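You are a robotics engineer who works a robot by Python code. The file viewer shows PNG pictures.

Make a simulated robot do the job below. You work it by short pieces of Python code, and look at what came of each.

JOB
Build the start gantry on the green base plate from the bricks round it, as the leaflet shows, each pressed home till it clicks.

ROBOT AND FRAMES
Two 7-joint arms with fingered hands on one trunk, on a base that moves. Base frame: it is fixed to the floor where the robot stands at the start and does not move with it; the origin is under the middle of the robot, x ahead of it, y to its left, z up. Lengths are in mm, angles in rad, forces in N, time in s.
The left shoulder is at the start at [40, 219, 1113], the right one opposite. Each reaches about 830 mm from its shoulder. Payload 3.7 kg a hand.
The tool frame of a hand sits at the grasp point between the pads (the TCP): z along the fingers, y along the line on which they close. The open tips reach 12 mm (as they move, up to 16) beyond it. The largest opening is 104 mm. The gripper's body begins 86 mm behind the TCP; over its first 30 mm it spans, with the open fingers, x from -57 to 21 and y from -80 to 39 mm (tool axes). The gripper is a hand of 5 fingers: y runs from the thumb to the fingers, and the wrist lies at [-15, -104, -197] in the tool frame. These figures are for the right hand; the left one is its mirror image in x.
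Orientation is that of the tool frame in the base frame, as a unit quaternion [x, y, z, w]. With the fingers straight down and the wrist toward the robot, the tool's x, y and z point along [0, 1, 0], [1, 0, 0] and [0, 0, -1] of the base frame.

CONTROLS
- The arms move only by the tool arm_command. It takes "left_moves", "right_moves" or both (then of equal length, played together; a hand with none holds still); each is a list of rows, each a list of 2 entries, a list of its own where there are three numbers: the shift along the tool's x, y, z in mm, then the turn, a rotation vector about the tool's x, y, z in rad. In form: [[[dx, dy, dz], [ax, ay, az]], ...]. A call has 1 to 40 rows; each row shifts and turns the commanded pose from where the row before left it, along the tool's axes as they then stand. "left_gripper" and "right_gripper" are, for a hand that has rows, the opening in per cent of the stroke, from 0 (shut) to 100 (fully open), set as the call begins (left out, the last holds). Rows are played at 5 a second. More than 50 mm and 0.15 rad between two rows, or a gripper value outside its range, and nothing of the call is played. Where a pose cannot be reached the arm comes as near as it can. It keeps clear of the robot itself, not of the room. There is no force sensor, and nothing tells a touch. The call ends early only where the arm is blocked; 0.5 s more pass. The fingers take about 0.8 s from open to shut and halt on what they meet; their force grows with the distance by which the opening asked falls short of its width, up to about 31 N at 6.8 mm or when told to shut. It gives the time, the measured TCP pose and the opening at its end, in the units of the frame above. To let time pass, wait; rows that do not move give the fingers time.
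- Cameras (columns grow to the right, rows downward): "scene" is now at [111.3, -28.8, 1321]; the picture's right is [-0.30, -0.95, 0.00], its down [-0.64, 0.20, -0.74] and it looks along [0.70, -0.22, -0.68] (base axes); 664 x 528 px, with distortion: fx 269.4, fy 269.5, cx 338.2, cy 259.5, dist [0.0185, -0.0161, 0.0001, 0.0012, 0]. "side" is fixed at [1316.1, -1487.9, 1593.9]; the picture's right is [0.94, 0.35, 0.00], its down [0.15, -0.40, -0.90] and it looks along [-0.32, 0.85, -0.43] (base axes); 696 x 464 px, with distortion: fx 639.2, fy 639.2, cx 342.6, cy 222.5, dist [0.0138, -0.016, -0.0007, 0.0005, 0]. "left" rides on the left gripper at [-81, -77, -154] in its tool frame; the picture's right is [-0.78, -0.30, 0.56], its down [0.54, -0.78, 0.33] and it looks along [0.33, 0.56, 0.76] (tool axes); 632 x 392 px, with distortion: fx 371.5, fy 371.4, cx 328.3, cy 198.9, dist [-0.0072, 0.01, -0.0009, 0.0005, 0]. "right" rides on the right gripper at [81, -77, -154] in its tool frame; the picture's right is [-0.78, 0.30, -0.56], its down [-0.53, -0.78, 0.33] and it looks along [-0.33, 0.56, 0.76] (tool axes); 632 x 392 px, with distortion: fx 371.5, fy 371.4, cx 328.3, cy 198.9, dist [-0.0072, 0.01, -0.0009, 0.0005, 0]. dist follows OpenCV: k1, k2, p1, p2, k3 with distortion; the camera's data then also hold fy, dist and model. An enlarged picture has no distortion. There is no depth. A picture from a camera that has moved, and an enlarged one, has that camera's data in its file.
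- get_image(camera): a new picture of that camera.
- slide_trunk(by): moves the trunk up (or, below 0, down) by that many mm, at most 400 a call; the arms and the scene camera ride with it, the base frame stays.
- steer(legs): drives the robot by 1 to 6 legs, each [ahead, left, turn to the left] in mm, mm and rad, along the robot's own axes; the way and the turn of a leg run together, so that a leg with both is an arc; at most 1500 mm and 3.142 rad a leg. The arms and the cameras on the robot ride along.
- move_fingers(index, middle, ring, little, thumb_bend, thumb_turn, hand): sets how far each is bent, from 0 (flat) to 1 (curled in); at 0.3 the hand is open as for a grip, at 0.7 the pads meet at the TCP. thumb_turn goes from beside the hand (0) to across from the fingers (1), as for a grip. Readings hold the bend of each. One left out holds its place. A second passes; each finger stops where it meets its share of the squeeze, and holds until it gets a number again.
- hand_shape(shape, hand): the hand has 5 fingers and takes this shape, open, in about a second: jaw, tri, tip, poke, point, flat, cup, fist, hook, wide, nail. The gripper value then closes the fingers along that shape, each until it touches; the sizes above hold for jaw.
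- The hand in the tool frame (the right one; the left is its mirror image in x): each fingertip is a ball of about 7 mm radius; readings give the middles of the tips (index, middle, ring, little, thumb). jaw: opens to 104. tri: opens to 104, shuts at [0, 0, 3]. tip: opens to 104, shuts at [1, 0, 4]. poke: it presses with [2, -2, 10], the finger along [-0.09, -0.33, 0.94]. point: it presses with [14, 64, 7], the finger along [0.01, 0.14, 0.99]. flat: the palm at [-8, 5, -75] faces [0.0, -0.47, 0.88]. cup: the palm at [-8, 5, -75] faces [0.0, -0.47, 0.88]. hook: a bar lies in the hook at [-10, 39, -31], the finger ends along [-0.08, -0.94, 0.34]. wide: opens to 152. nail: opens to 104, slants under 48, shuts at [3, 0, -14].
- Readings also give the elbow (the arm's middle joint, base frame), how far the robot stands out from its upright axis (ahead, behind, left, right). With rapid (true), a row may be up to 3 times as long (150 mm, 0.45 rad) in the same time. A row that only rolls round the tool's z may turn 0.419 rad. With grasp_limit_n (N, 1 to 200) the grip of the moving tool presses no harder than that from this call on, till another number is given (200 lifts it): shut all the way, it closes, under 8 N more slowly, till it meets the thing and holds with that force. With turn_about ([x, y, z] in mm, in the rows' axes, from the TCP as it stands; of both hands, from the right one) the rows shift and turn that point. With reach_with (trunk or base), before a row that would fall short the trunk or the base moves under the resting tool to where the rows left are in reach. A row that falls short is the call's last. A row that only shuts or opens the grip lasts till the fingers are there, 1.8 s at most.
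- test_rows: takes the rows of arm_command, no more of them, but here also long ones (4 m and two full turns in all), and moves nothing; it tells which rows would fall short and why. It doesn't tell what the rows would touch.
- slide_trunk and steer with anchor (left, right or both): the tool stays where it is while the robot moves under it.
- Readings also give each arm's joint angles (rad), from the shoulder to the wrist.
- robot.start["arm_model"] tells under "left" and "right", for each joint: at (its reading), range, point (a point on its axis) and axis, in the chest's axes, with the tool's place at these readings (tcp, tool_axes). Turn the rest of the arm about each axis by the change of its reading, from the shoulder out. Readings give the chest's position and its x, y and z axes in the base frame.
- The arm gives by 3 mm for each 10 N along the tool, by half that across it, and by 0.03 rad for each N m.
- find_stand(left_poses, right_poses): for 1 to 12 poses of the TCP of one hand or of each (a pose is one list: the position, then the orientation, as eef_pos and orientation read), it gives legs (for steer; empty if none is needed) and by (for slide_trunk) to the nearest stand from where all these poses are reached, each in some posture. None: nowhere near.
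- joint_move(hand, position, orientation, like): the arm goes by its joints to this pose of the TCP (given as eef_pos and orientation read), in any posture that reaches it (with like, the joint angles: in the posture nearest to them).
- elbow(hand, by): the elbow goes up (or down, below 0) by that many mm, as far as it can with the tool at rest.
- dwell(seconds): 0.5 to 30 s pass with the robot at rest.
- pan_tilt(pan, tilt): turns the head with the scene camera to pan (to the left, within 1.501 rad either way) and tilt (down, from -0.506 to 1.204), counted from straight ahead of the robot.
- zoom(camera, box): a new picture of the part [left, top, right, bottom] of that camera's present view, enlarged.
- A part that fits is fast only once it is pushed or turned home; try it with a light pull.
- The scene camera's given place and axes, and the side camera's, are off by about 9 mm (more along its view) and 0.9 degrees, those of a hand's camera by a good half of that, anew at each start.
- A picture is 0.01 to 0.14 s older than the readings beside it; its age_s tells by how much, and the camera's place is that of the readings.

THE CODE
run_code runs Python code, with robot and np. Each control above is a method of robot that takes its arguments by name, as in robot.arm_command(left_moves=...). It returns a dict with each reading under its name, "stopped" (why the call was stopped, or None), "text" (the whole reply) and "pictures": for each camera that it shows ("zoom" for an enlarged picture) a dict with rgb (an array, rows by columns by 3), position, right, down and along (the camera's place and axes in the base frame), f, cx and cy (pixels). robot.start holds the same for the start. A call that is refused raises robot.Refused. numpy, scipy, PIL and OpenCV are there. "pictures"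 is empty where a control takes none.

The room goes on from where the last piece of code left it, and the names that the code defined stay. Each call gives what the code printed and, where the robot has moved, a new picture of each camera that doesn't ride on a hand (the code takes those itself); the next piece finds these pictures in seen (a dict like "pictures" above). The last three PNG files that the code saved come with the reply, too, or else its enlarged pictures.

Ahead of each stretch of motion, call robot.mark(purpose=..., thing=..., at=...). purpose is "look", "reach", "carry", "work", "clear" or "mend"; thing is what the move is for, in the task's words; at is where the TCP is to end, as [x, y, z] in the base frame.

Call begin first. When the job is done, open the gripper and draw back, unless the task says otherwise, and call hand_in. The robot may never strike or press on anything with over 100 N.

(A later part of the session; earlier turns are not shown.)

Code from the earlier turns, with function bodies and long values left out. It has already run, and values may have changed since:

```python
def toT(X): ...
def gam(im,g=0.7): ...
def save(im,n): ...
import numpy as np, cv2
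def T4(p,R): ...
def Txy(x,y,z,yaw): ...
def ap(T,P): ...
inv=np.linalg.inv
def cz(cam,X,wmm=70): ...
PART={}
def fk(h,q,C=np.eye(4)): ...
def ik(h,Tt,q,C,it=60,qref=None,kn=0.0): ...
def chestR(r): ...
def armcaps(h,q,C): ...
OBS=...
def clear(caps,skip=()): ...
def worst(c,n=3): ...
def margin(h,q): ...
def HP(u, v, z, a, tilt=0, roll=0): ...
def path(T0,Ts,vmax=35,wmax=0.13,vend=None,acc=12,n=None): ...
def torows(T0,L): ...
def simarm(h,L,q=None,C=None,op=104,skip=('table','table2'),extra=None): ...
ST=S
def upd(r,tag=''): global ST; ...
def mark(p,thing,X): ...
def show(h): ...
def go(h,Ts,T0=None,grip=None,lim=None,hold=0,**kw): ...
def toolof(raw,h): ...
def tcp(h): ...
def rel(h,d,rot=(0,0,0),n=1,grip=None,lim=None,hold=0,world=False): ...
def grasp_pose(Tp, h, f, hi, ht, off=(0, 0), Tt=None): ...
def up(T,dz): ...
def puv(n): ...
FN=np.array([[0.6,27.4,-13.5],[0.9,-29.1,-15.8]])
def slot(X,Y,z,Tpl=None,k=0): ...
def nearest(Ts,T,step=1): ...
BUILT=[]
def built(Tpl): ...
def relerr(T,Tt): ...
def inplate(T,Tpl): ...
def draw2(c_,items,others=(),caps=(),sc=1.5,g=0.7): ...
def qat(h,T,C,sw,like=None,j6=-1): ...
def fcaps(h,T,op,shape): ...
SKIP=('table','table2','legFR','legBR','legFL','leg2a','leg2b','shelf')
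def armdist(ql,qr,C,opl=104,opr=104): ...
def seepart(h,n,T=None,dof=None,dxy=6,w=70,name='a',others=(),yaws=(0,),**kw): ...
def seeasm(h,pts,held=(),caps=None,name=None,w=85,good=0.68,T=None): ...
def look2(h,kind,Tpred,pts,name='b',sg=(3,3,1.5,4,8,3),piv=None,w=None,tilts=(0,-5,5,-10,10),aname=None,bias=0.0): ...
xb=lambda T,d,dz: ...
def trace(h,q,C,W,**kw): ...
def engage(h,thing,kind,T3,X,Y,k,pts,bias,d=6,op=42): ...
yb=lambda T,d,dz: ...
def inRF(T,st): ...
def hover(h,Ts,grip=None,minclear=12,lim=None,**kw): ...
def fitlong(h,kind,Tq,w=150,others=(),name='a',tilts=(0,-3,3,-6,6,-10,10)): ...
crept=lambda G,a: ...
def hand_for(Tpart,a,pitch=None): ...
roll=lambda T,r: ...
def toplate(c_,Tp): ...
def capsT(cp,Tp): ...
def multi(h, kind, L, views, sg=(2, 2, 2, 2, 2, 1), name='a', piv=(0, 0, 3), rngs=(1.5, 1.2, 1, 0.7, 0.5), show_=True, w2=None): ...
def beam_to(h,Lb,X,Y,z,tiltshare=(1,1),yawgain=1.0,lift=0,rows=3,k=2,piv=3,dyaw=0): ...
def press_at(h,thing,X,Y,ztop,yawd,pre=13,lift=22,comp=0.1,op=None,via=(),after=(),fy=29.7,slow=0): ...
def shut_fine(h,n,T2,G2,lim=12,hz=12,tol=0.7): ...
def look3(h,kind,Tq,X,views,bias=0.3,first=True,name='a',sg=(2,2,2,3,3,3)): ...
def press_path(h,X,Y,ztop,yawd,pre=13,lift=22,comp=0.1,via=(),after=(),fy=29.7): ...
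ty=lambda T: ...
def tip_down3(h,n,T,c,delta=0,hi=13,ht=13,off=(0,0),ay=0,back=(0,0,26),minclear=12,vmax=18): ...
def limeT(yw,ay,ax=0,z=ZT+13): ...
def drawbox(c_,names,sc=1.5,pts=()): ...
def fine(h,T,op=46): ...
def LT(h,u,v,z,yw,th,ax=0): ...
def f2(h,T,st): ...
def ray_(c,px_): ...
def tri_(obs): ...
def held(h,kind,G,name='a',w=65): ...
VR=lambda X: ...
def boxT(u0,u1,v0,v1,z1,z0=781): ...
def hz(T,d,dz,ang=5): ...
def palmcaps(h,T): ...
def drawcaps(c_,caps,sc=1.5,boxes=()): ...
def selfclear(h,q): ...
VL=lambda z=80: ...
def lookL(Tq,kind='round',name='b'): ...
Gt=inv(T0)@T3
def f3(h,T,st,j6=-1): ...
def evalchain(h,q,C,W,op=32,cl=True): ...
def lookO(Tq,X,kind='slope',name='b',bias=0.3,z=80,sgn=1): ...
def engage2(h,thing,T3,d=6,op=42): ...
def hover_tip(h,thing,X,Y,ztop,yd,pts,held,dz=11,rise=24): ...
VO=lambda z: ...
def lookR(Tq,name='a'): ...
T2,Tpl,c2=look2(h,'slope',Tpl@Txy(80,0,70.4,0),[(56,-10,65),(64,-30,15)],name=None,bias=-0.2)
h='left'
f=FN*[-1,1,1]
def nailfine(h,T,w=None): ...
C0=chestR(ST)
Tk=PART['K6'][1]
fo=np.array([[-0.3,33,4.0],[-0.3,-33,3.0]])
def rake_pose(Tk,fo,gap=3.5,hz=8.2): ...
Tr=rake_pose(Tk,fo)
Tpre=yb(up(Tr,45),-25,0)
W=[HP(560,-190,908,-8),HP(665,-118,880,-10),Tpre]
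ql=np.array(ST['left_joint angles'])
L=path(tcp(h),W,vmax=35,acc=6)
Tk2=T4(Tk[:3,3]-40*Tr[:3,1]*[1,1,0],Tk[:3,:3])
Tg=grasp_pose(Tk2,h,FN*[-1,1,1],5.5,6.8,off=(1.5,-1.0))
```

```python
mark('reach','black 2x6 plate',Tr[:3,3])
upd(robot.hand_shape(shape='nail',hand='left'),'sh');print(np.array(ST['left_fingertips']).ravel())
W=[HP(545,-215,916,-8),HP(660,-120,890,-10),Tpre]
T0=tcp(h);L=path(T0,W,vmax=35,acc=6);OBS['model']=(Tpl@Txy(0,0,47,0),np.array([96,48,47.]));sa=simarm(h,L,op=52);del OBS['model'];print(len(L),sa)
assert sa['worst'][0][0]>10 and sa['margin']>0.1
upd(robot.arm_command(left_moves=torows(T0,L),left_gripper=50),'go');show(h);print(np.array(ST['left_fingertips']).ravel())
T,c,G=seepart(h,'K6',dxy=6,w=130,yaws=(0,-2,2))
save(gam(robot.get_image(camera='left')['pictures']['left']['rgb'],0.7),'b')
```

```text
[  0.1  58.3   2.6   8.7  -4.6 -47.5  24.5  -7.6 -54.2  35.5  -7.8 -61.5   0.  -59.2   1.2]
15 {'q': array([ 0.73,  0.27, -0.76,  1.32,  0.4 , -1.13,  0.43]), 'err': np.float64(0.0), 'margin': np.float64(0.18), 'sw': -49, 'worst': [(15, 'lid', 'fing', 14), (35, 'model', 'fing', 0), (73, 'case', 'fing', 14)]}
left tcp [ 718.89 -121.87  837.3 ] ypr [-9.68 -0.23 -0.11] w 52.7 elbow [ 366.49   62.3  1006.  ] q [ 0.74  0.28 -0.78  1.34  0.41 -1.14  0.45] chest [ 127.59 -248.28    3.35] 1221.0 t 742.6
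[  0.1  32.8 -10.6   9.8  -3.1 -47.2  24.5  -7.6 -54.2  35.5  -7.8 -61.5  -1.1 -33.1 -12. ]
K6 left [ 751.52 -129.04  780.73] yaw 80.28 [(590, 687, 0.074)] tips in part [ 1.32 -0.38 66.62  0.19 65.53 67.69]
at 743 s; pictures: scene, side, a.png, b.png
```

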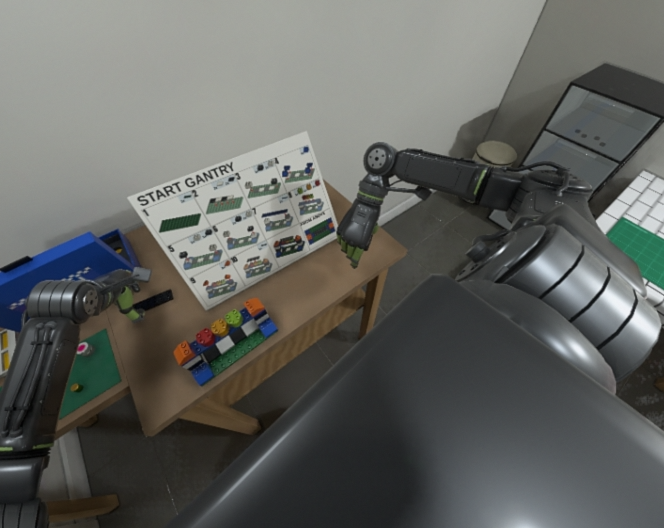

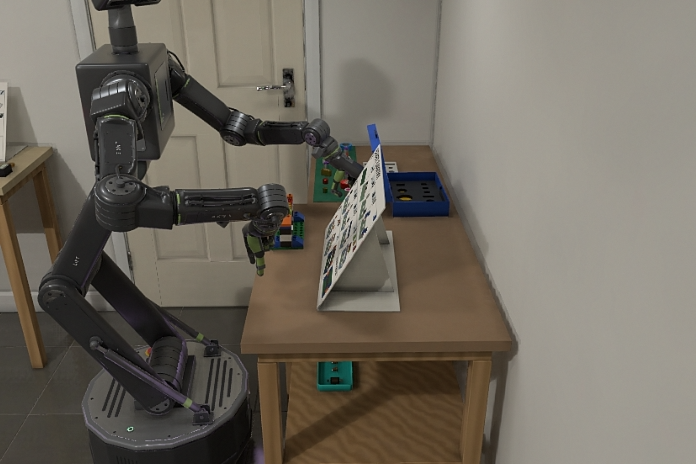

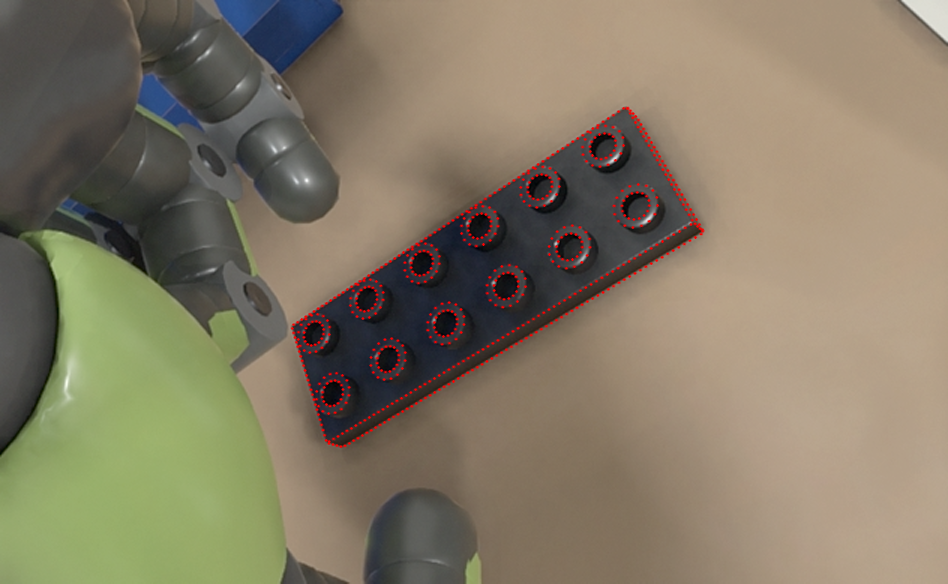

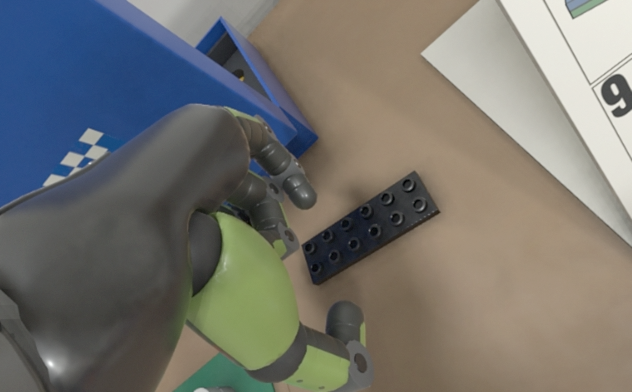

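```python
h='left'
T,c,G=seepart(h,'K6',dxy=4,w=130,yaws=(0,-1,1),name=None);PART['K6'][1]=T
show(h);print(ST['t'],np.array(ST['left_fingertips'])[[0,4]].ravel())
fo=np.array([[0.1,58.3,2.6],[0.0,-59.2,1.2]])
Tr=grasp_pose(T,h,fo,8.0,9.4,off=(0,27-58.75));print(ap(inv(T)@Tr,fo).ravel(),toT(Tr[:3,3]),ty(Tr))
T0=toolof(c['raw'],h);Te=yb(Tr,-44,0);Tl=yb(up(Te,22),36,0)
L=[T0]+path(T0,[up(Tr,14),Tr],vmax=14,acc=6,vend=4)+path(Tr,[Te],vmax=9,acc=4)+path(Te,[yb(up(Te,16),6,0),Tl],vmax=16,acc=6)
C0=chestR(ST);q=np.array(ST['left_joint angles']);print(len(L))
def openfine(T_):
    t=lambda x,y,z:ap(T_,[x,y,z]);return [('idx',t(0,58.3,2.6),t(-8,56,-42),9),('idx',t(-8,56,-42),t(-12,22,-78),11),('th',t(0,-59,1),t(-5,-55,-70),10)]+fine('left',T_)[3:]
for X in L:
    q,e=ik(h,X,q,C0,20);print(ap(inv(T)@X,fo).ravel().round(1),round(margin(h,q),2),worst(clear(openfine(X)+armcaps(h,q,C0),skip=SKIP),2))
```

```text
K6 left [ 751.52 -129.04  780.73] yaw 80.29 [(587, 687, 0.076)] tips in part [ 1.31 -0.38 66.62  0.2  65.52 67.69]
left tcp [ 718.89 -121.87  837.3 ] ypr [-9.68 -0.23 -0.11] w 52.7 elbow [ 366.49   62.3  1006.  ] q [ 0.74  0.28 -0.78  1.34  0.41 -1.14  0.45] chest [ 127.59 -248.28    3.35] 1221.0 t 742.6
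742.6 [  0.1  32.8 -10.6  -1.1 -33.1 -12. ]
[  0.  -27.    8.    0.   90.5   9.4] [ 720.66 -123.8   791.33] -9.762950204833029
18
[  1.2 -25.9  53.5   1.3  91.6  54.4] 0.68 [(18, 'lid', 'idx'), (57, 'case', 'idx')]
[  0.9 -26.3  47.6   0.9  91.2  48.6] 0.67 [(19, 'lid', 'idx'), (56, 'case', 'idx')]
[  0.3 -26.8  35.7   0.3  90.7  37. ] 0.66 [(21, 'lid', 'idx'), (56, 'case', 'idx')]
[  0.  -27.   23.    0.   90.5  24.4] 0.65 [(24, 'lid', 'idx'), (56, 'case', 'idx')]
[  0.  -27.   13.7   0.   90.5  15.1] 0.65 [(26, 'lid', 'idx'), (56, 'case', 'idx')]
[  0.  -27.    8.    0.   90.5   9.4] 0.64 [(27, 'lid', 'idx'), (56, 'case', 'idx')]
[  0.  -23.6   8.    0.   93.9   9.4] 0.65 [(30, 'lid', 'idx'), (59, 'case', 'idx')]
[  0.  -17.1   8.    0.  100.4   9.4] 0.67 [(36, 'lid', 'idx'), (66, 'case', 'idx')]
[  0.   -9.    8.    0.  108.5   9.4] 0.68 [(44, 'lid', 'idx'), (74, 'case', 'idx')]
[  0.   -1.    8.    0.  116.5   9.4] 0.7 [(52, 'lid', 'idx'), (80, 'pot', 'lit')]
[  0.    7.1   8.    0.  124.6   9.4] 0.72 [(60, 'lid', 'idx'), (78, 'pot', 'lit')]
[  0.   13.6   8.    0.  131.1   9.4] 0.73 [(66, 'lid', 'idx'), (78, 'pot', 'lit')]
[  0.   17.    8.    0.  134.5   9.4] 0.74 [(69, 'lid', 'idx'), (77, 'pot', 'lit')]
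[  0.   16.1  13.5   0.  133.6  14.9] 0.74 [(67, 'lid', 'idx'), (80, 'pot', 'lit')]
[  0.   11.5  23.6   0.  129.   25. ] 0.73 [(60, 'lid', 'idx'), (84, 'pot', 'lit')]
[  0.   -2.3  28.7   0.  115.2  30.1] 0.71 [(46, 'lid', 'idx'), (80, 'case', 'idx')]
[  0.  -13.4  29.9   0.  104.1  31.3] 0.69 [(35, 'lid', 'idx'), (69, 'case', 'idx')]
[  0.  -19.   30.    0.   98.5  31.4] 0.68 [(30, 'lid', 'idx'), (64, 'case', 'idx')]
at 743 s; pictures: 3508_zoom.png
```

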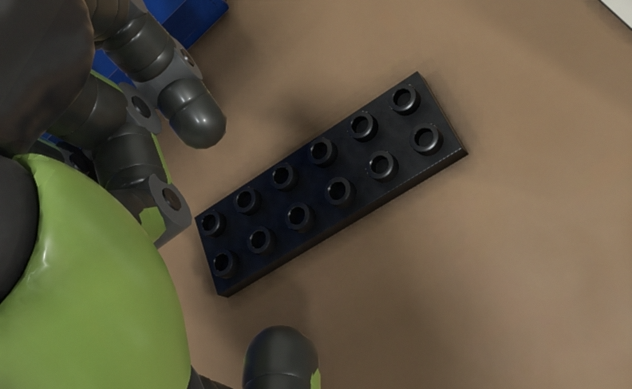

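```python
mark('work','black 2x6 plate',Te[:3,3])
upd(robot.arm_command(left_moves=torows(T0,L),left_gripper=100),'go');show(h);print(ST['stopped'],np.array(ST['left_fingertips'])[[0,4]].ravel())
T1,c1_,G1=seepart(h,'K6',T=T@Txy(0,40,0,0),dxy=6,w=130,yaws=(0,-3,3,-6,6))
```

```text
left tcp [ 713.99 -121.64  813.1 ] ypr [-9.84 -0.2   0.3 ] w 102.2 elbow [361.46  59.65 996.6 ] q [ 0.71  0.28 -0.8   1.31  0.39 -1.09  0.46] chest [ 127.55 -248.38    3.35] 1220.8 t 747.3
None [  0.4  58.8   2.2  -0.2 -59.6   2.4]
K6 left [ 716.34 -121.39  781.72] yaw 78.74 [(497, 612, 0.066)] tips in part [  0.07 -57.34  29.94  -3.47  61.01  29.54]
at 747 s; pictures: scene, side, a.png
```

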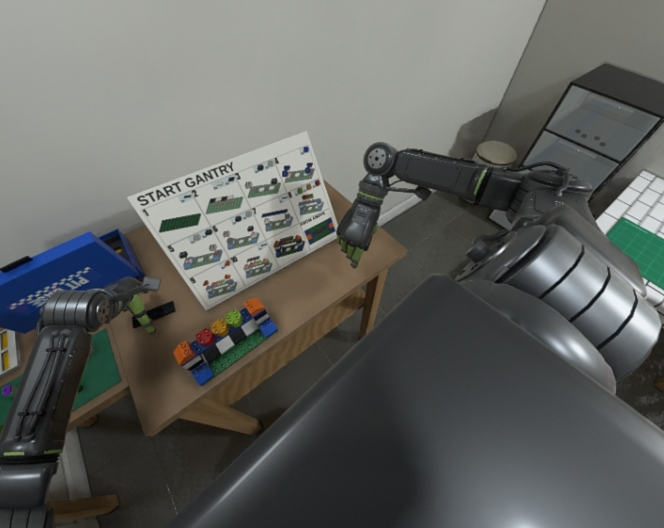

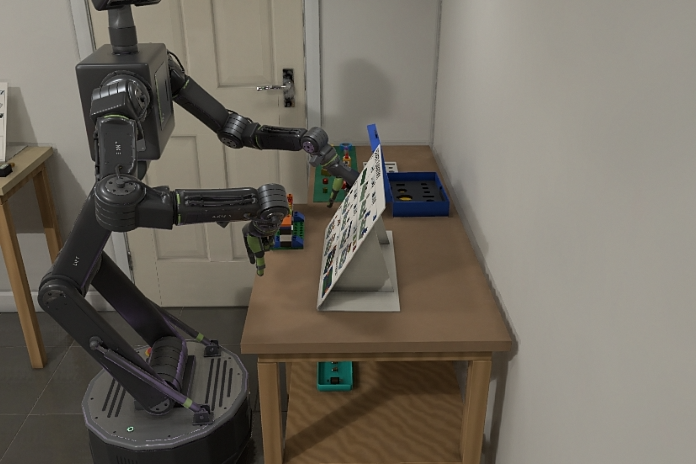

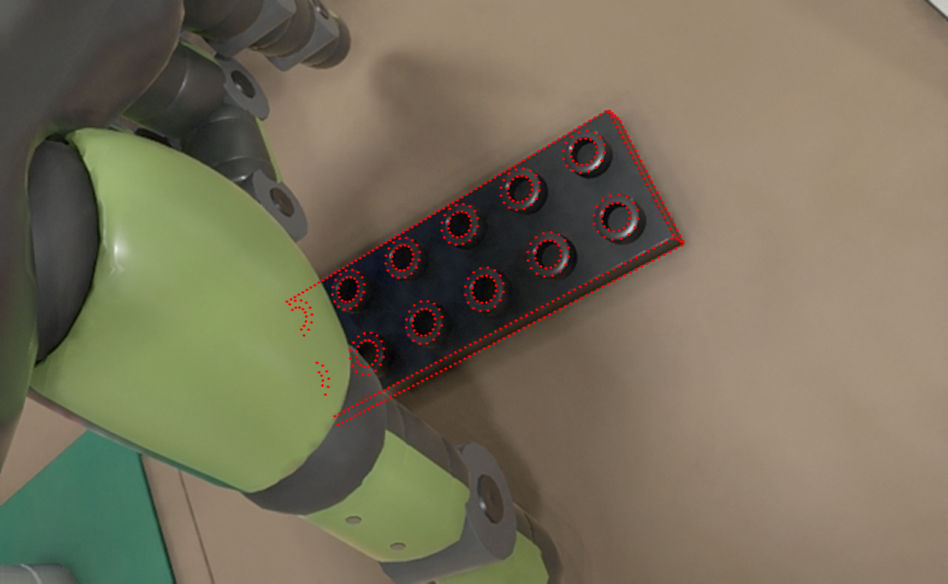

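```python
Tg=grasp_pose(T1,h,FN*[-1,1,1],5.5,6.8,off=(1.0,-1.0));mark('reach','black 2x6 plate',Tg[:3,3])
q=qat(h,Tg,C0,-50);print(worst(clear(nailfine(h,up(Tg,30))+armcaps(h,q,C0),skip=SKIP),3))
def nail_down2(h,n,T,c,Tg):
    PART[n][1]=T;T0=toolof(c['raw'],h)
    L=[T0]+path(T0,[up(Tg,24),up(Tg,12),Tg],vmax=12,acc=5,vend=4);sa=simarm(h,L,op=42);print(len(L),sa)
    assert sa['err']<2 and sa['margin']>0.05
    upd(robot.arm_command(**{h+'_moves':torows(T0,L),h+'_gripper':39.5}),'go');show(h)
    print(np.array(ST[h+'_fingertips'])[[0,4]].ravel(),'cmd',toT(Tg[:3,3]),'cam',toT(tcp(h)[:3,3]))
    return seepart(h,n,dxy=3,w=110)
T2,c2,G2=nail_down2(h,'K6',T1,c1_,Tg)
```

```text
[(23, 'lid', 'i3'), (59, 'case', 'i3'), (66, 'leaf', 'cam')]
7 {'q': array([ 0.69,  0.26, -0.81,  1.18,  0.39, -0.93,  0.41]), 'err': np.float64(0.1), 'margin': np.float64(0.66), 'sw': -47, 'worst': [(26, 'lid', 'fing', 0), (60, 'case', 'fing', 4), (66, 'leaf', 'cam', 6)]}
left tcp [ 715.52 -117.51  774.8 ] ypr [-11.47  -0.97  -0.1 ] w 41.2 elbow [353.26  56.93 988.1 ] q [ 0.67  0.27 -0.81  1.21  0.39 -0.94  0.41] chest [ 127.45 -248.34    3.35] 1220.8 t 750.2
[ -1.3  27.7 -14.4  -1.5 -27.5 -14.8] cmd [ 716.79 -119.7   773.24] cam [ 714.03 -118.69  774.62]
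K6 left [ 714.28 -120.85  781.22] yaw 78.81 [(419, 462, 0.069)] tips in part [  0.68 -26.79   8.26   0.78  28.41   7.74]
at 750 s; pictures: scene, side, a.png
```

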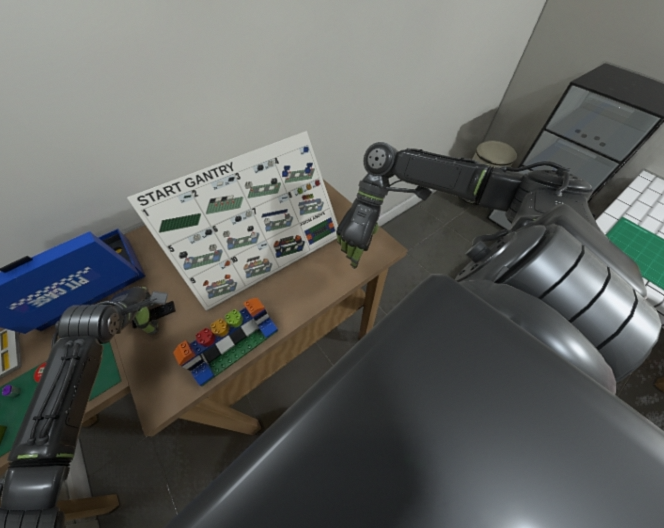

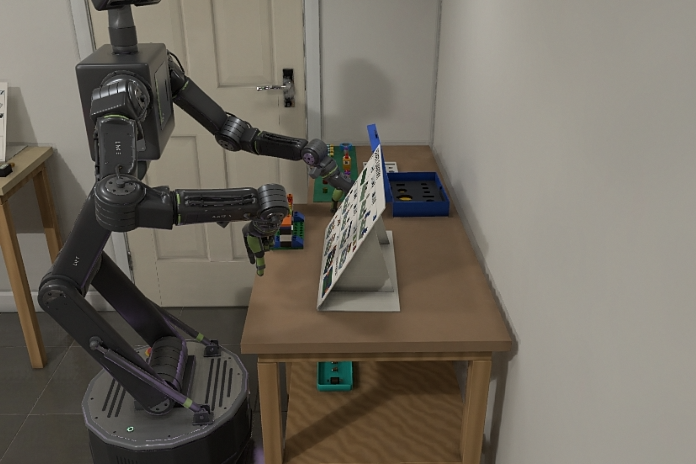

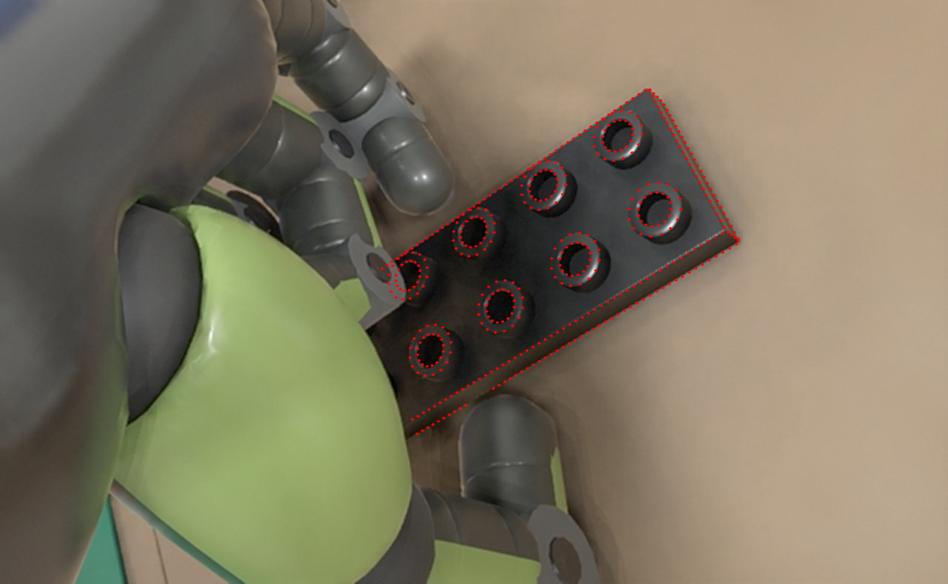

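```python
rel(h,[0,0,0],grip=0,lim=5,hold=1);PART['K6'][1]=T2
print(ST['left_gripper_width'],np.array(ST['left_fingertips'])[[0,4]].ravel())
T3,c3=fitlong(h,'black6',T2,w=110);GK=inv(tcp(h))@T3
print(inplate(T3,T2),ap(inv(GK),np.array(ST['left_fingertips'])[[0,4]]).ravel())
```

```text
26.2 [ -2.4  19.8 -13.1  -2.2 -21.9 -14.9]
[(397, 437, 0.062)] sd [0.12 0.2  0.3  0.39 0.38 0.22]
[-0.51 -0.56 -1.19 -0.07 -0.16 -0.1 ] [ -0.23 -20.49   8.19   0.06  21.24   9.24]
at 752 s; pictures: scene, side, a.png
```

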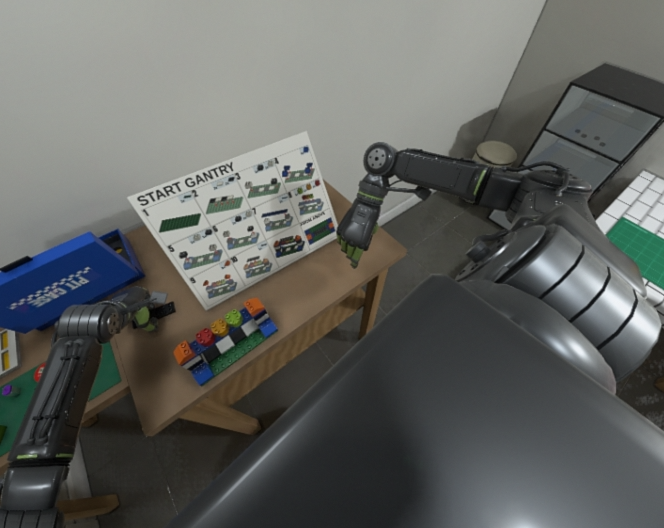

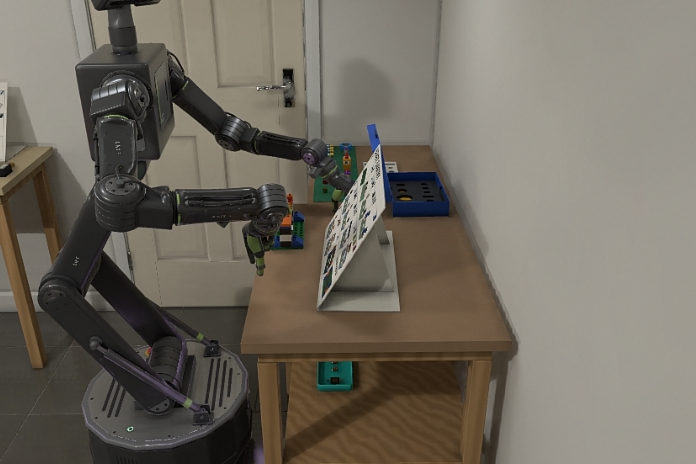

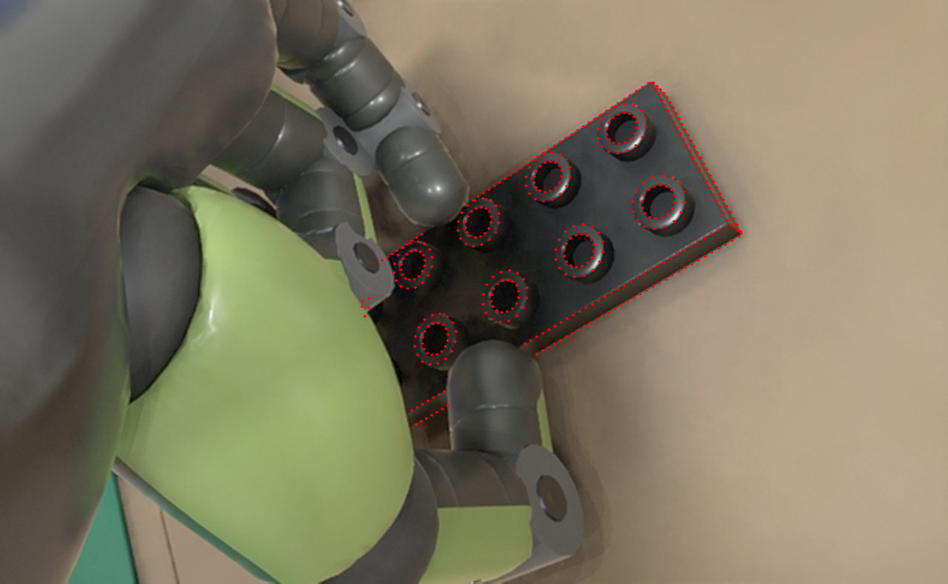

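```python
Tpl=PART['G'][1];Tw=nearest(slot(0,0,89.6+15,Tpl,0),T3,2);Th=Tw@inv(GK);print(toT(Th[:3,3]),ty(Th))
mark('carry','black 2x6 plate',up(Th,-12)[:3,3])
rel(h,[0,0,24],world=True,n=3);show(h)
T4_,c4=fitlong(h,'black6',tcp(h)@GK,w=110);GK2=inv(tcp(h))@T4_
print('in table',inplate(T4_,T2),'slip',relerr(GK2,GK),ST['left_gripper_width'],ap(inv(GK2),np.array(ST['left_fingertips'])[[0,4]]).ravel())
Th=Tw@inv(GK2);W=[HP(690,-118,835,-10),HP(620,-140,888,-7),up(Th,14),Th]
print(evalchain(h,np.array(ST['left_joint angles']),chestR(ST),W))
L=path(tcp(h),W,vmax=26,acc=5,vend=4)
for X in L: print(ap(inv(Tpl)@X@GK2,[0,0,0]).round(1),end=' ')
```

```text
[ 531.32 -237.9   880.61] 0.3859712379632478
left tcp [ 716.49 -120.1   797.3 ] ypr [-11.31  -0.97  -0.1 ] w 25.5 elbow [352.87  60.13 990.3 ] q [ 0.69  0.29 -0.79  1.27  0.4  -1.01  0.42] chest [ 127.55 -248.38    3.35] 1220.8 t 752.8
[(387, 435, 0.06)] sd [0.1  0.2  0.32 0.42 0.41 0.22]
in table [ 0.78 -1.61 20.02  0.59 -9.15  0.08] slip [ 0.6  -0.24 -1.23  0.66 -8.94  0.26] 25.5 [  0.17 -20.55   9.14   1.16  21.59  10.18]
{'n': 10, 'mg': 0.37, 'j6': 1.01, 'j2': 1.19, 'step': 0.17, 'w': (73, 'lid', 'palm'), 'sw': -60, 'q': array([ 0.42,  0.22, -0.92,  2.05,  0.03, -1.6 ,  0.99])}
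[-118.6  184.4   24.6] [-119.2  179.5   32.4] [-119.6  171.7   43.8] [-119.3  160.1   58. ] [-117.5  144.1   74.3] [-113.4  125.8   90.6] [-106.6  106.3  104.4] [-95.1  85.8 111.7] [-78.6  67.4 113.9] [-61.1  50.9 115.4] [-45.   36.6 116.5] [-30.6  24.5 117.3] [-18.1  14.3 117.9] [ -7.7   6.  118.3] [  0.   -0.  117.7] [  0.   -0.  109.8] [ -0.   -0.  104.6]
at 753 s; pictures: scene, side, a.png
```

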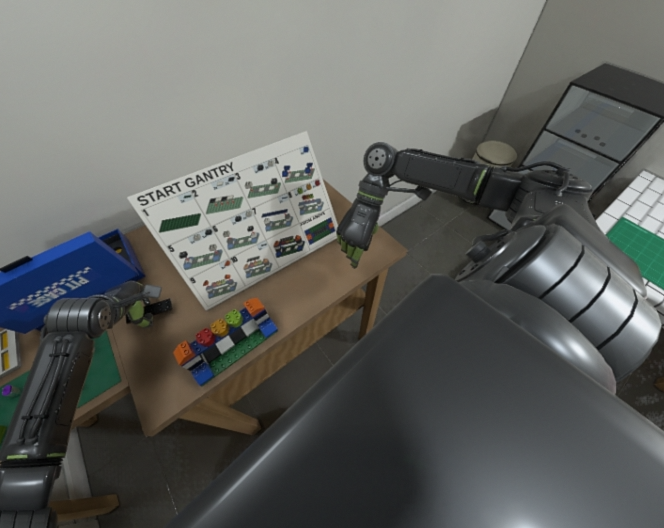

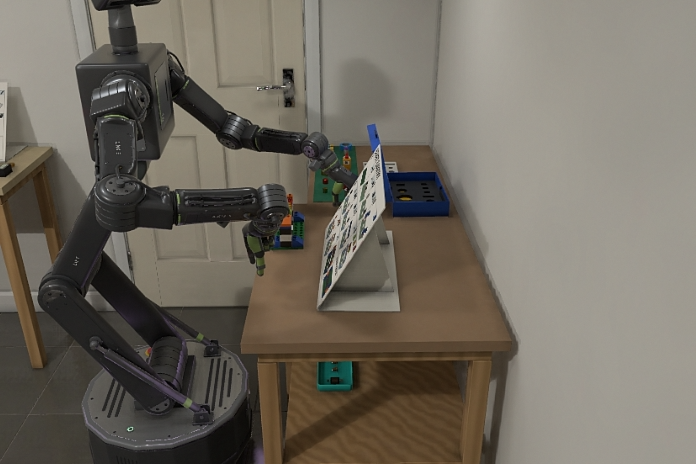

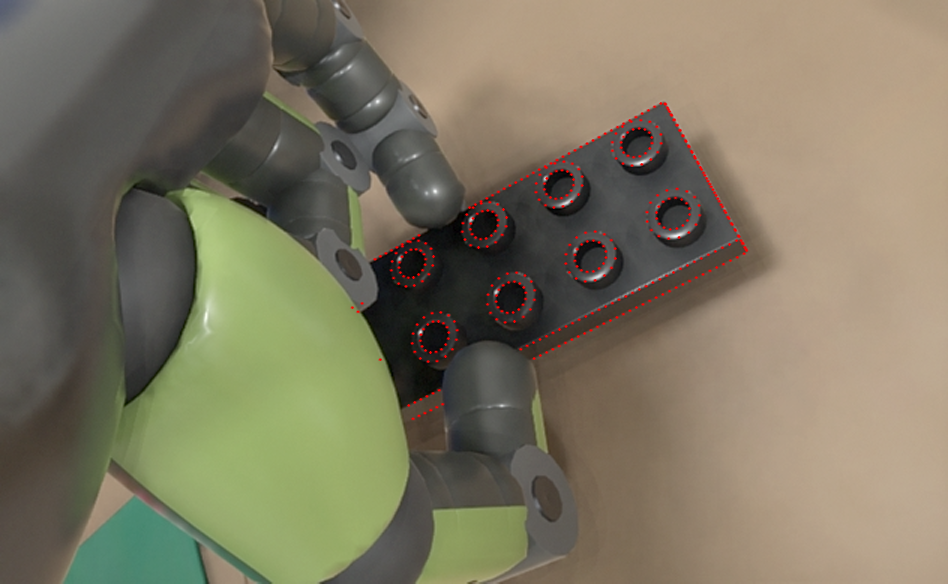

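```python
T5,c5=fitlong(h,'black6',T4_,w=110);print(c5['raw']['t'] if isinstance(c5['raw'],dict) and 't' in c5['raw'] else None,inplate(T5,T2))
cs=cz('scene',ap(T5,[0,0,3]),140);save(draw2(cs,[('black6',T5)]),'b')
```

```text
[(394, 435, 0.052)] sd [0.07 0.2  0.33 0.41 0.42 0.22]
None [ 0.78 -1.6  20.03  0.57 -9.18  0.08]
at 753 s; pictures: a.png, b.png
```

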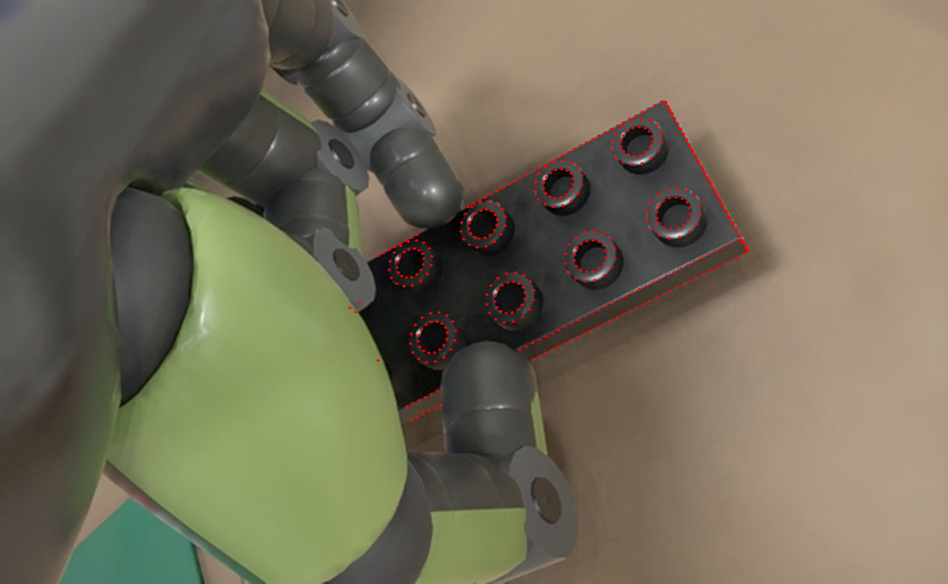

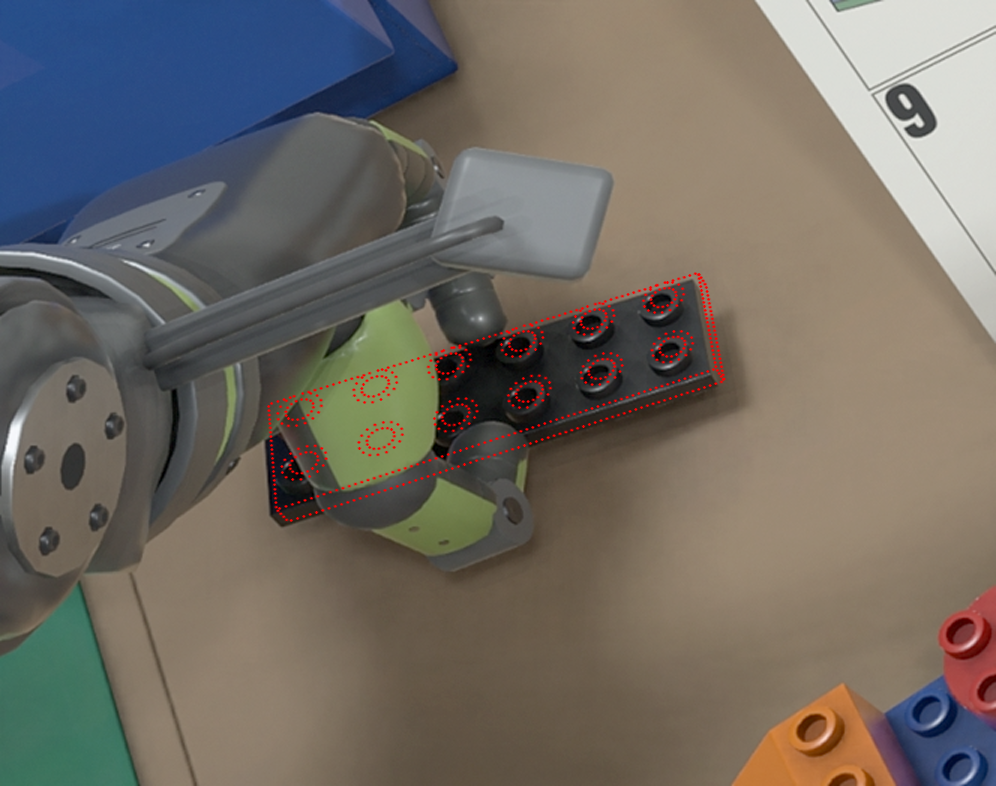

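```python
t_a=ST['t'];r=robot.dwell(seconds=0.5);upd(r,'dw')
T6,c6=fitlong(h,'black6',T5,w=110);print(t_a,ST['t'],inplate(T6,T2),ST['left_gripper_width'],ap(inv(T6)@tcp(h),np.array(ST['left_fingertips'])[[0,4]]).ravel())
```

```text
[(397, 435, 0.055)] sd [0.07 0.2  0.33 0.41 0.42 0.22]
752.8 753.3 [ 0.5  -1.61 20.07  0.58 -9.27  0.07] 25.5 [  0.19 -20.55   9.08   1.21  21.59  10.12]
at 753 s; pictures: scene, side, a.png
```

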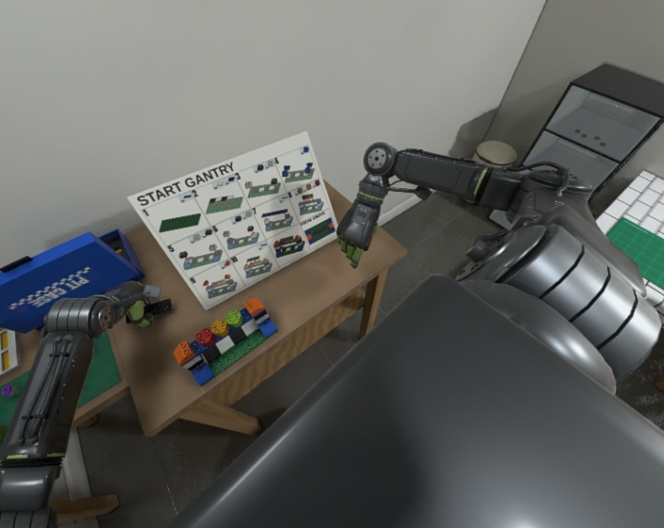

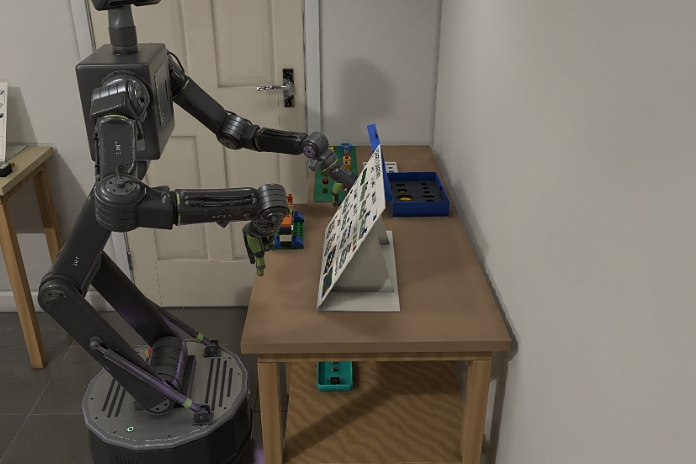

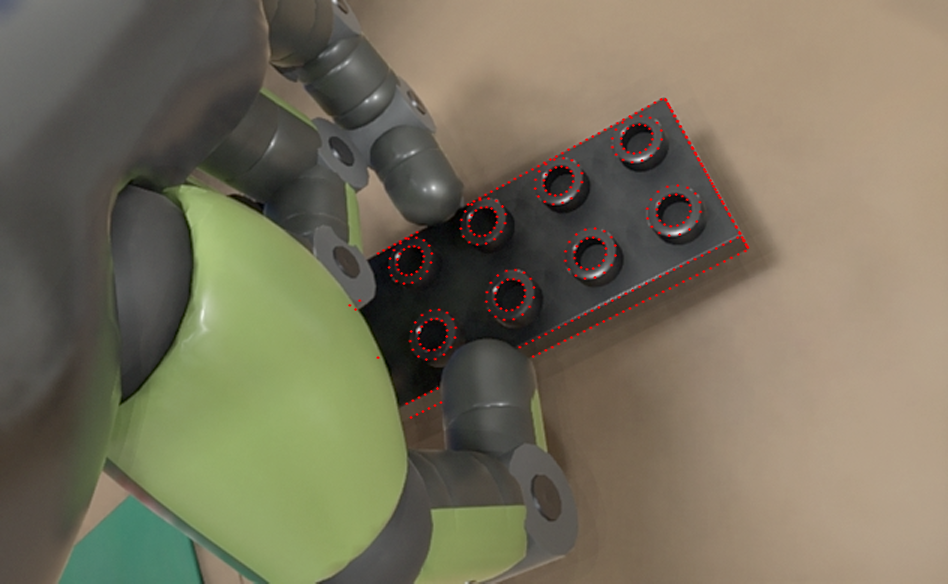

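```python
GK2=inv(tcp(h))@T6;Th=Tw@inv(GK2);print(toT(Th[:3,3]),ty(Th),toT(Th[:3,2]))
W=[HP(692,-118,835,-10),HP(622,-140,890,-7),up(Th,14),Th];T0=tcp(h)
L=path(T0,W,vmax=24,acc=4,vend=3);sa=simarm(h,L,op=30);print(len(L),sa)
print(min(ap(inv(Tpl)@X@GK2,np.array([[48,0,0],[-48,0,0]]))[:,2].min() for X in L if ap(inv(Tpl)@X@GK2,[0,0,0])[1]<90))
assert sa['margin']>0.1 and sa['worst'][0][0]>15
upd(robot.arm_command(left_moves=torows(T0,L)),'go');show(h);print(ST['left_gripper_width'])
def lookK(Tq,name='a',z=105):
    Tpl,cams=seeasm(h,[(30,-10,62),(30,-30,10)],held=[('black6',Tq)],name=None);PART['G'][1]=Tpl
    T2,c2=fitlong(h,'black6',Tq,w=110,others=built(Tpl),name=None);print('one cam',inplate(T2,Tpl))
    V={'left':[((15,0,z),90),((35,-15,45),110)],'side':[((50,10,z-25),80)],'scene':[((10,-5,z-30),130)]}
    L=multi(h,'black6',inv(Tpl)@T2,V,sg=(2,2,2,3,3,2),name=name,piv=(0,0,3));return PART['G'][1]@L,PART['G'][1],L
T2,Tpl,L2=lookK(tcp(h)@GK2)
```

```text
[ 531.15 -239.16  881.61] 0.31436378730972847 [ 0.03 -0.17 -0.99]
19 {'q': array([ 0.42,  0.22, -0.92,  2.05,  0.03, -1.6 ,  0.99]), 'err': np.float64(0.0), 'margin': np.float64(0.37), 'sw': -60, 'worst': [(29, 'lid', 'fing', 0), (63, 'case', 'fing', 0), (68, 'leaf', 'fing', 9)]}
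104.60000000000002
left tcp [ 530.62 -240.52  881.  ] ypr [ 0.47 -1.53 -9.43] w 25.7 elbow [290.25  39.38 936.9 ] q [ 0.43  0.22 -0.93  2.07  0.03 -1.61  1.  ] chest [ 127.67 -249.62    3.35] 1220.9 t 757.5
25.7
asm left [ 531.88 -239.79  780.72] yaw -89.53 tilt [-0.04 -0.06] [(688, 896, 0.077), (688, 852, 0.085)] sd [0.04 0.07 0.18 0.04]
[(348, 411, 0.075)] sd [0.09 0.22 0.37 0.47 0.56 0.29]
one cam [  1.06  -1.59 104.76   1.78   3.15   0.99]
  left [ 531.96 -239.82  780.71] -89.59 [(563, 716, 0.077), (823, 1097, 0.1)]
  side [ 529.74 -237.2   779.03] -89.46 [(1624, 2451, 0.178)]
  scene [ 530.02 -239.08  780.94] -89.41 [(1148, 1497, 0.107)]
black6 [  1.11  -1.94 105.1    1.77   3.36   1.19] [(354, 410, 0.074), (351, 410, 0.071), (192, 569, 0.292), (180, 236, 0.12)] sd [0.04 0.08 0.13 0.26 0.25 0.13]
at 758 s; pictures: scene, side, a.png
```

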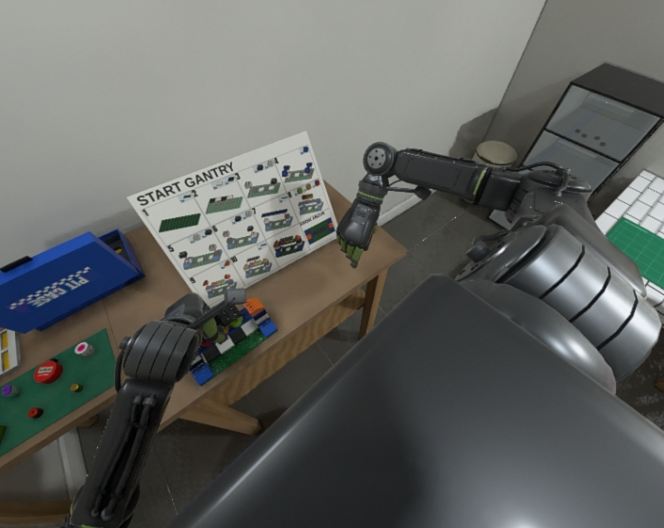

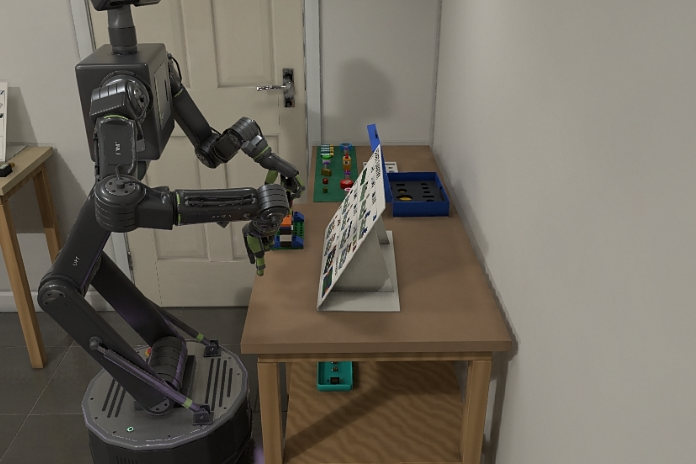

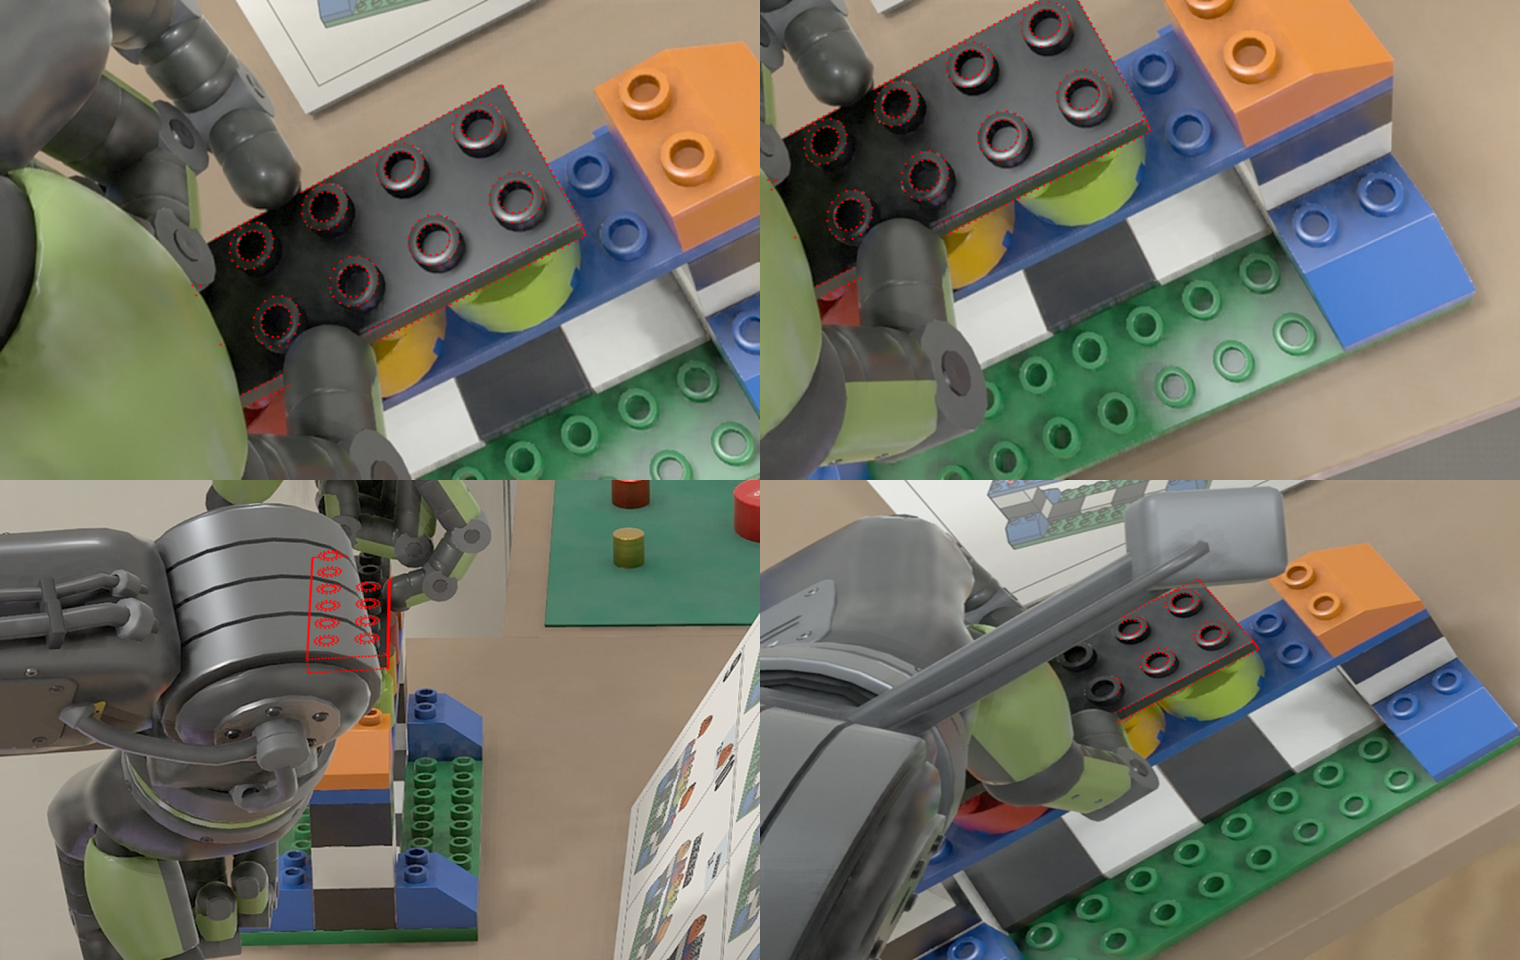

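```python
C0=chestR(ST);qr=np.array(ST['right_joint angles']);Tb=HP(365,-615,872,100)
e=evalchain('right',qr,C0,[Tb]);print(e,selfclear('right',e['q']))
assert e['mg']>0.2 and e['j2']>0.2
Gt=inv(tcp(h))@T2
mark('clear','right hand, back from the table',Tb[:3,3])
go('right',[Tb],T0=tcp('right'),vmax=22,acc=5);show('right');show(h)
T2,Tpl,L2=lookK(tcp(h)@Gt)
```

```text
{'n': 6, 'mg': 0.34, 'j6': 0.77, 'j2': -0.31, 'step': 0.28, 'w': (184, 'leaf', 'lit'), 'sw': 47, 'q': array([-0.18,  1.88, -0.69,  1.99,  2.52, -0.77, -2.11])} [(233, 'palm', 'chest'), (251, 'palm', 'chest'), (269, 'palm', 'knee')]
Traceback (most recent call last):
  File "code425", line 3, in <module>
    assert e['mg']>0.2 and e['j2']>0.2
           ^^^^^^^^^^^^^^^^^^^^^^^^^^^
AssertionError
at 758 s; pictures: none, as the robot has not moved
```

```python
cs=np.array(seen['side']['position']) if 'side' in seen else None
def blocks(q):
    A=armcaps('right',q,C0)+fine('right',fk('right',q,C0)[0]);t=np.linspace(0,1,6)[:,None];m=1e9
    for p in ap(Tpl,np.array([[0,-20,100],[0,0,60],[90,-48,0],[90,48,0],[0,30,100]],float)):
        d=(p-cs)/np.linalg.norm(p-cs)
        for n,a,b,r in A: m=min(m,(np.linalg.norm(np.cross(a+t*(b-a)-cs,d),axis=1)-r).min())
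    return round(m)
res=[]
for u_ in (370,400,430):
  for v_ in (-560,-620,-680):
    for z_ in (830,870):
      for y_ in (50,70,90,110):
        e=evalchain('right',qr,C0,[HP(u_,v_,z_,y_)],cl=False)
        if e is None: continue
        res.append((round(min(e['j2']/0.25,e['mg']/0.2,e['j6']/0.5,blocks(e['q'])/12),2),(u_,v_,z_,y_),e['j2'],e['mg'],e['j6'],blocks(e['q'])))
res.sort(key=lambda x:-x[0])
for x in res[:5]: print(x)
for sw in (-20,-35):
    q=qat('right',tcp('right'),C0,sw);e=evalchain('right',q,C0,[HP(380,-610,872,100)]);print(sw,fk('right',q,C0)[1][3][2].round(),e,blocks(e['q']))
print(ST['right_elbow'])
```

```text
(1.32, (430, -560, 830, 110), 0.33, 0.49, 1.29, 16)
(0.96, (430, -560, 870, 110), 0.24, 0.49, 1.31, 15)
(0.88, (400, -560, 830, 110), 0.22, 0.49, 1.16, 38)
(0.72, (430, -560, 830, 90), 0.18, 0.49, 0.94, 18)
(0.52, (430, -620, 870, 110), 0.13, 0.49, 1.31, 21)
-20 1072.0 {'n': 5, 'mg': 0.35, 'j6': 1.39, 'j2': 0.32, 'step': 0.35, 'w': (190, 'leaf', 'lit'), 'sw': -5, 'q': array([-0.73,  1.15,  0.47,  1.97,  1.82, -1.41, -1.6 ])} 73
-35 1025.0 {'n': 5, 'mg': 0.14, 'j6': 1.75, 'j2': 0.65, 'step': 0.19, 'w': (190, 'leaf', 'lit'), 'sw': -27, 'q': array([-0.46,  0.87,  0.48,  1.97,  1.62, -1.75, -1.55])} 73
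[520.1, -598.4, 1108.5]
at 758 s; pictures: none, as the robot has not moved
```

```python
Tb=HP(412,-562,838,115);e=evalchain('right',qr,C0,[Tb]);print(e,blocks(e['q']),armdist(np.array(ST['left_joint angles']),e['q'],C0,44,44))
assert e['mg']>0.2 and e['j2']>0.22
Gt=inv(tcp(h))@T2
mark('clear','right hand, back from the table',Tb[:3,3])
go('right',[Tb],T0=tcp('right'),vmax=20,acc=5);show('right');show(h)
T2,Tpl,L2=lookK(tcp(h)@Gt)
```

```text
{'n': 5, 'mg': 0.49, 'j6': 1.3, 'j2': 0.27, 'step': 0.08, 'w': (165, 'leaf', 'lit'), 'sw': 2, 'q': array([ 0.03,  1.3 , -0.45,  1.88,  1.84, -1.3 , -1.7 ])} 27 227
right tcp [ 413.8  -563.31  837.3 ] ypr [114.98  -0.26   0.01] w 42.9 elbow [ 216.2  -764.65 1129.7 ] q [ 0.03  1.3  -0.44  1.88  1.84 -1.31 -1.71] chest [ 127.36 -249.6     3.35] 1220.9 t 759.5
left tcp [ 530.79 -240.38  881.  ] ypr [ 0.47 -1.53 -9.43] w 25.7 elbow [290.25  39.38 936.9 ] q [ 0.43  0.22 -0.93  2.07  0.03 -1.61  1.  ] chest [ 127.36 -249.6     3.35] 1220.9 t 759.5
asm left [ 531.87 -239.71  780.8 ] yaw -89.53 tilt [-0.05 -0.07] [(697, 875, 0.076), (672, 846, 0.089)] sd [0.04 0.07 0.18 0.04]
[(342, 410, 0.08)] sd [0.08 0.22 0.38 0.48 0.57 0.28]
one cam [  0.86  -1.46 104.91   2.04   3.3    1.15]
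  left [ 531.95 -239.77  780.76] -89.60 [(564, 715, 0.075), (838, 1096, 0.092)]
  side [ 529.83 -238.59  779.68] -89.47 [(1974, 2453, 0.139)]
  scene [ 530.   -238.99  780.7 ] -89.36 [(1152, 1513, 0.109)]
black6 [  0.97  -1.71 105.1    1.99   3.13   1.09] [(350, 410, 0.069), (342, 410, 0.076), (471, 570, 0.147), (177, 237, 0.132)] sd [0.04 0.05 0.08 0.24 0.15 0.09]
at 759 s; pictures: scene, side, a.png
```

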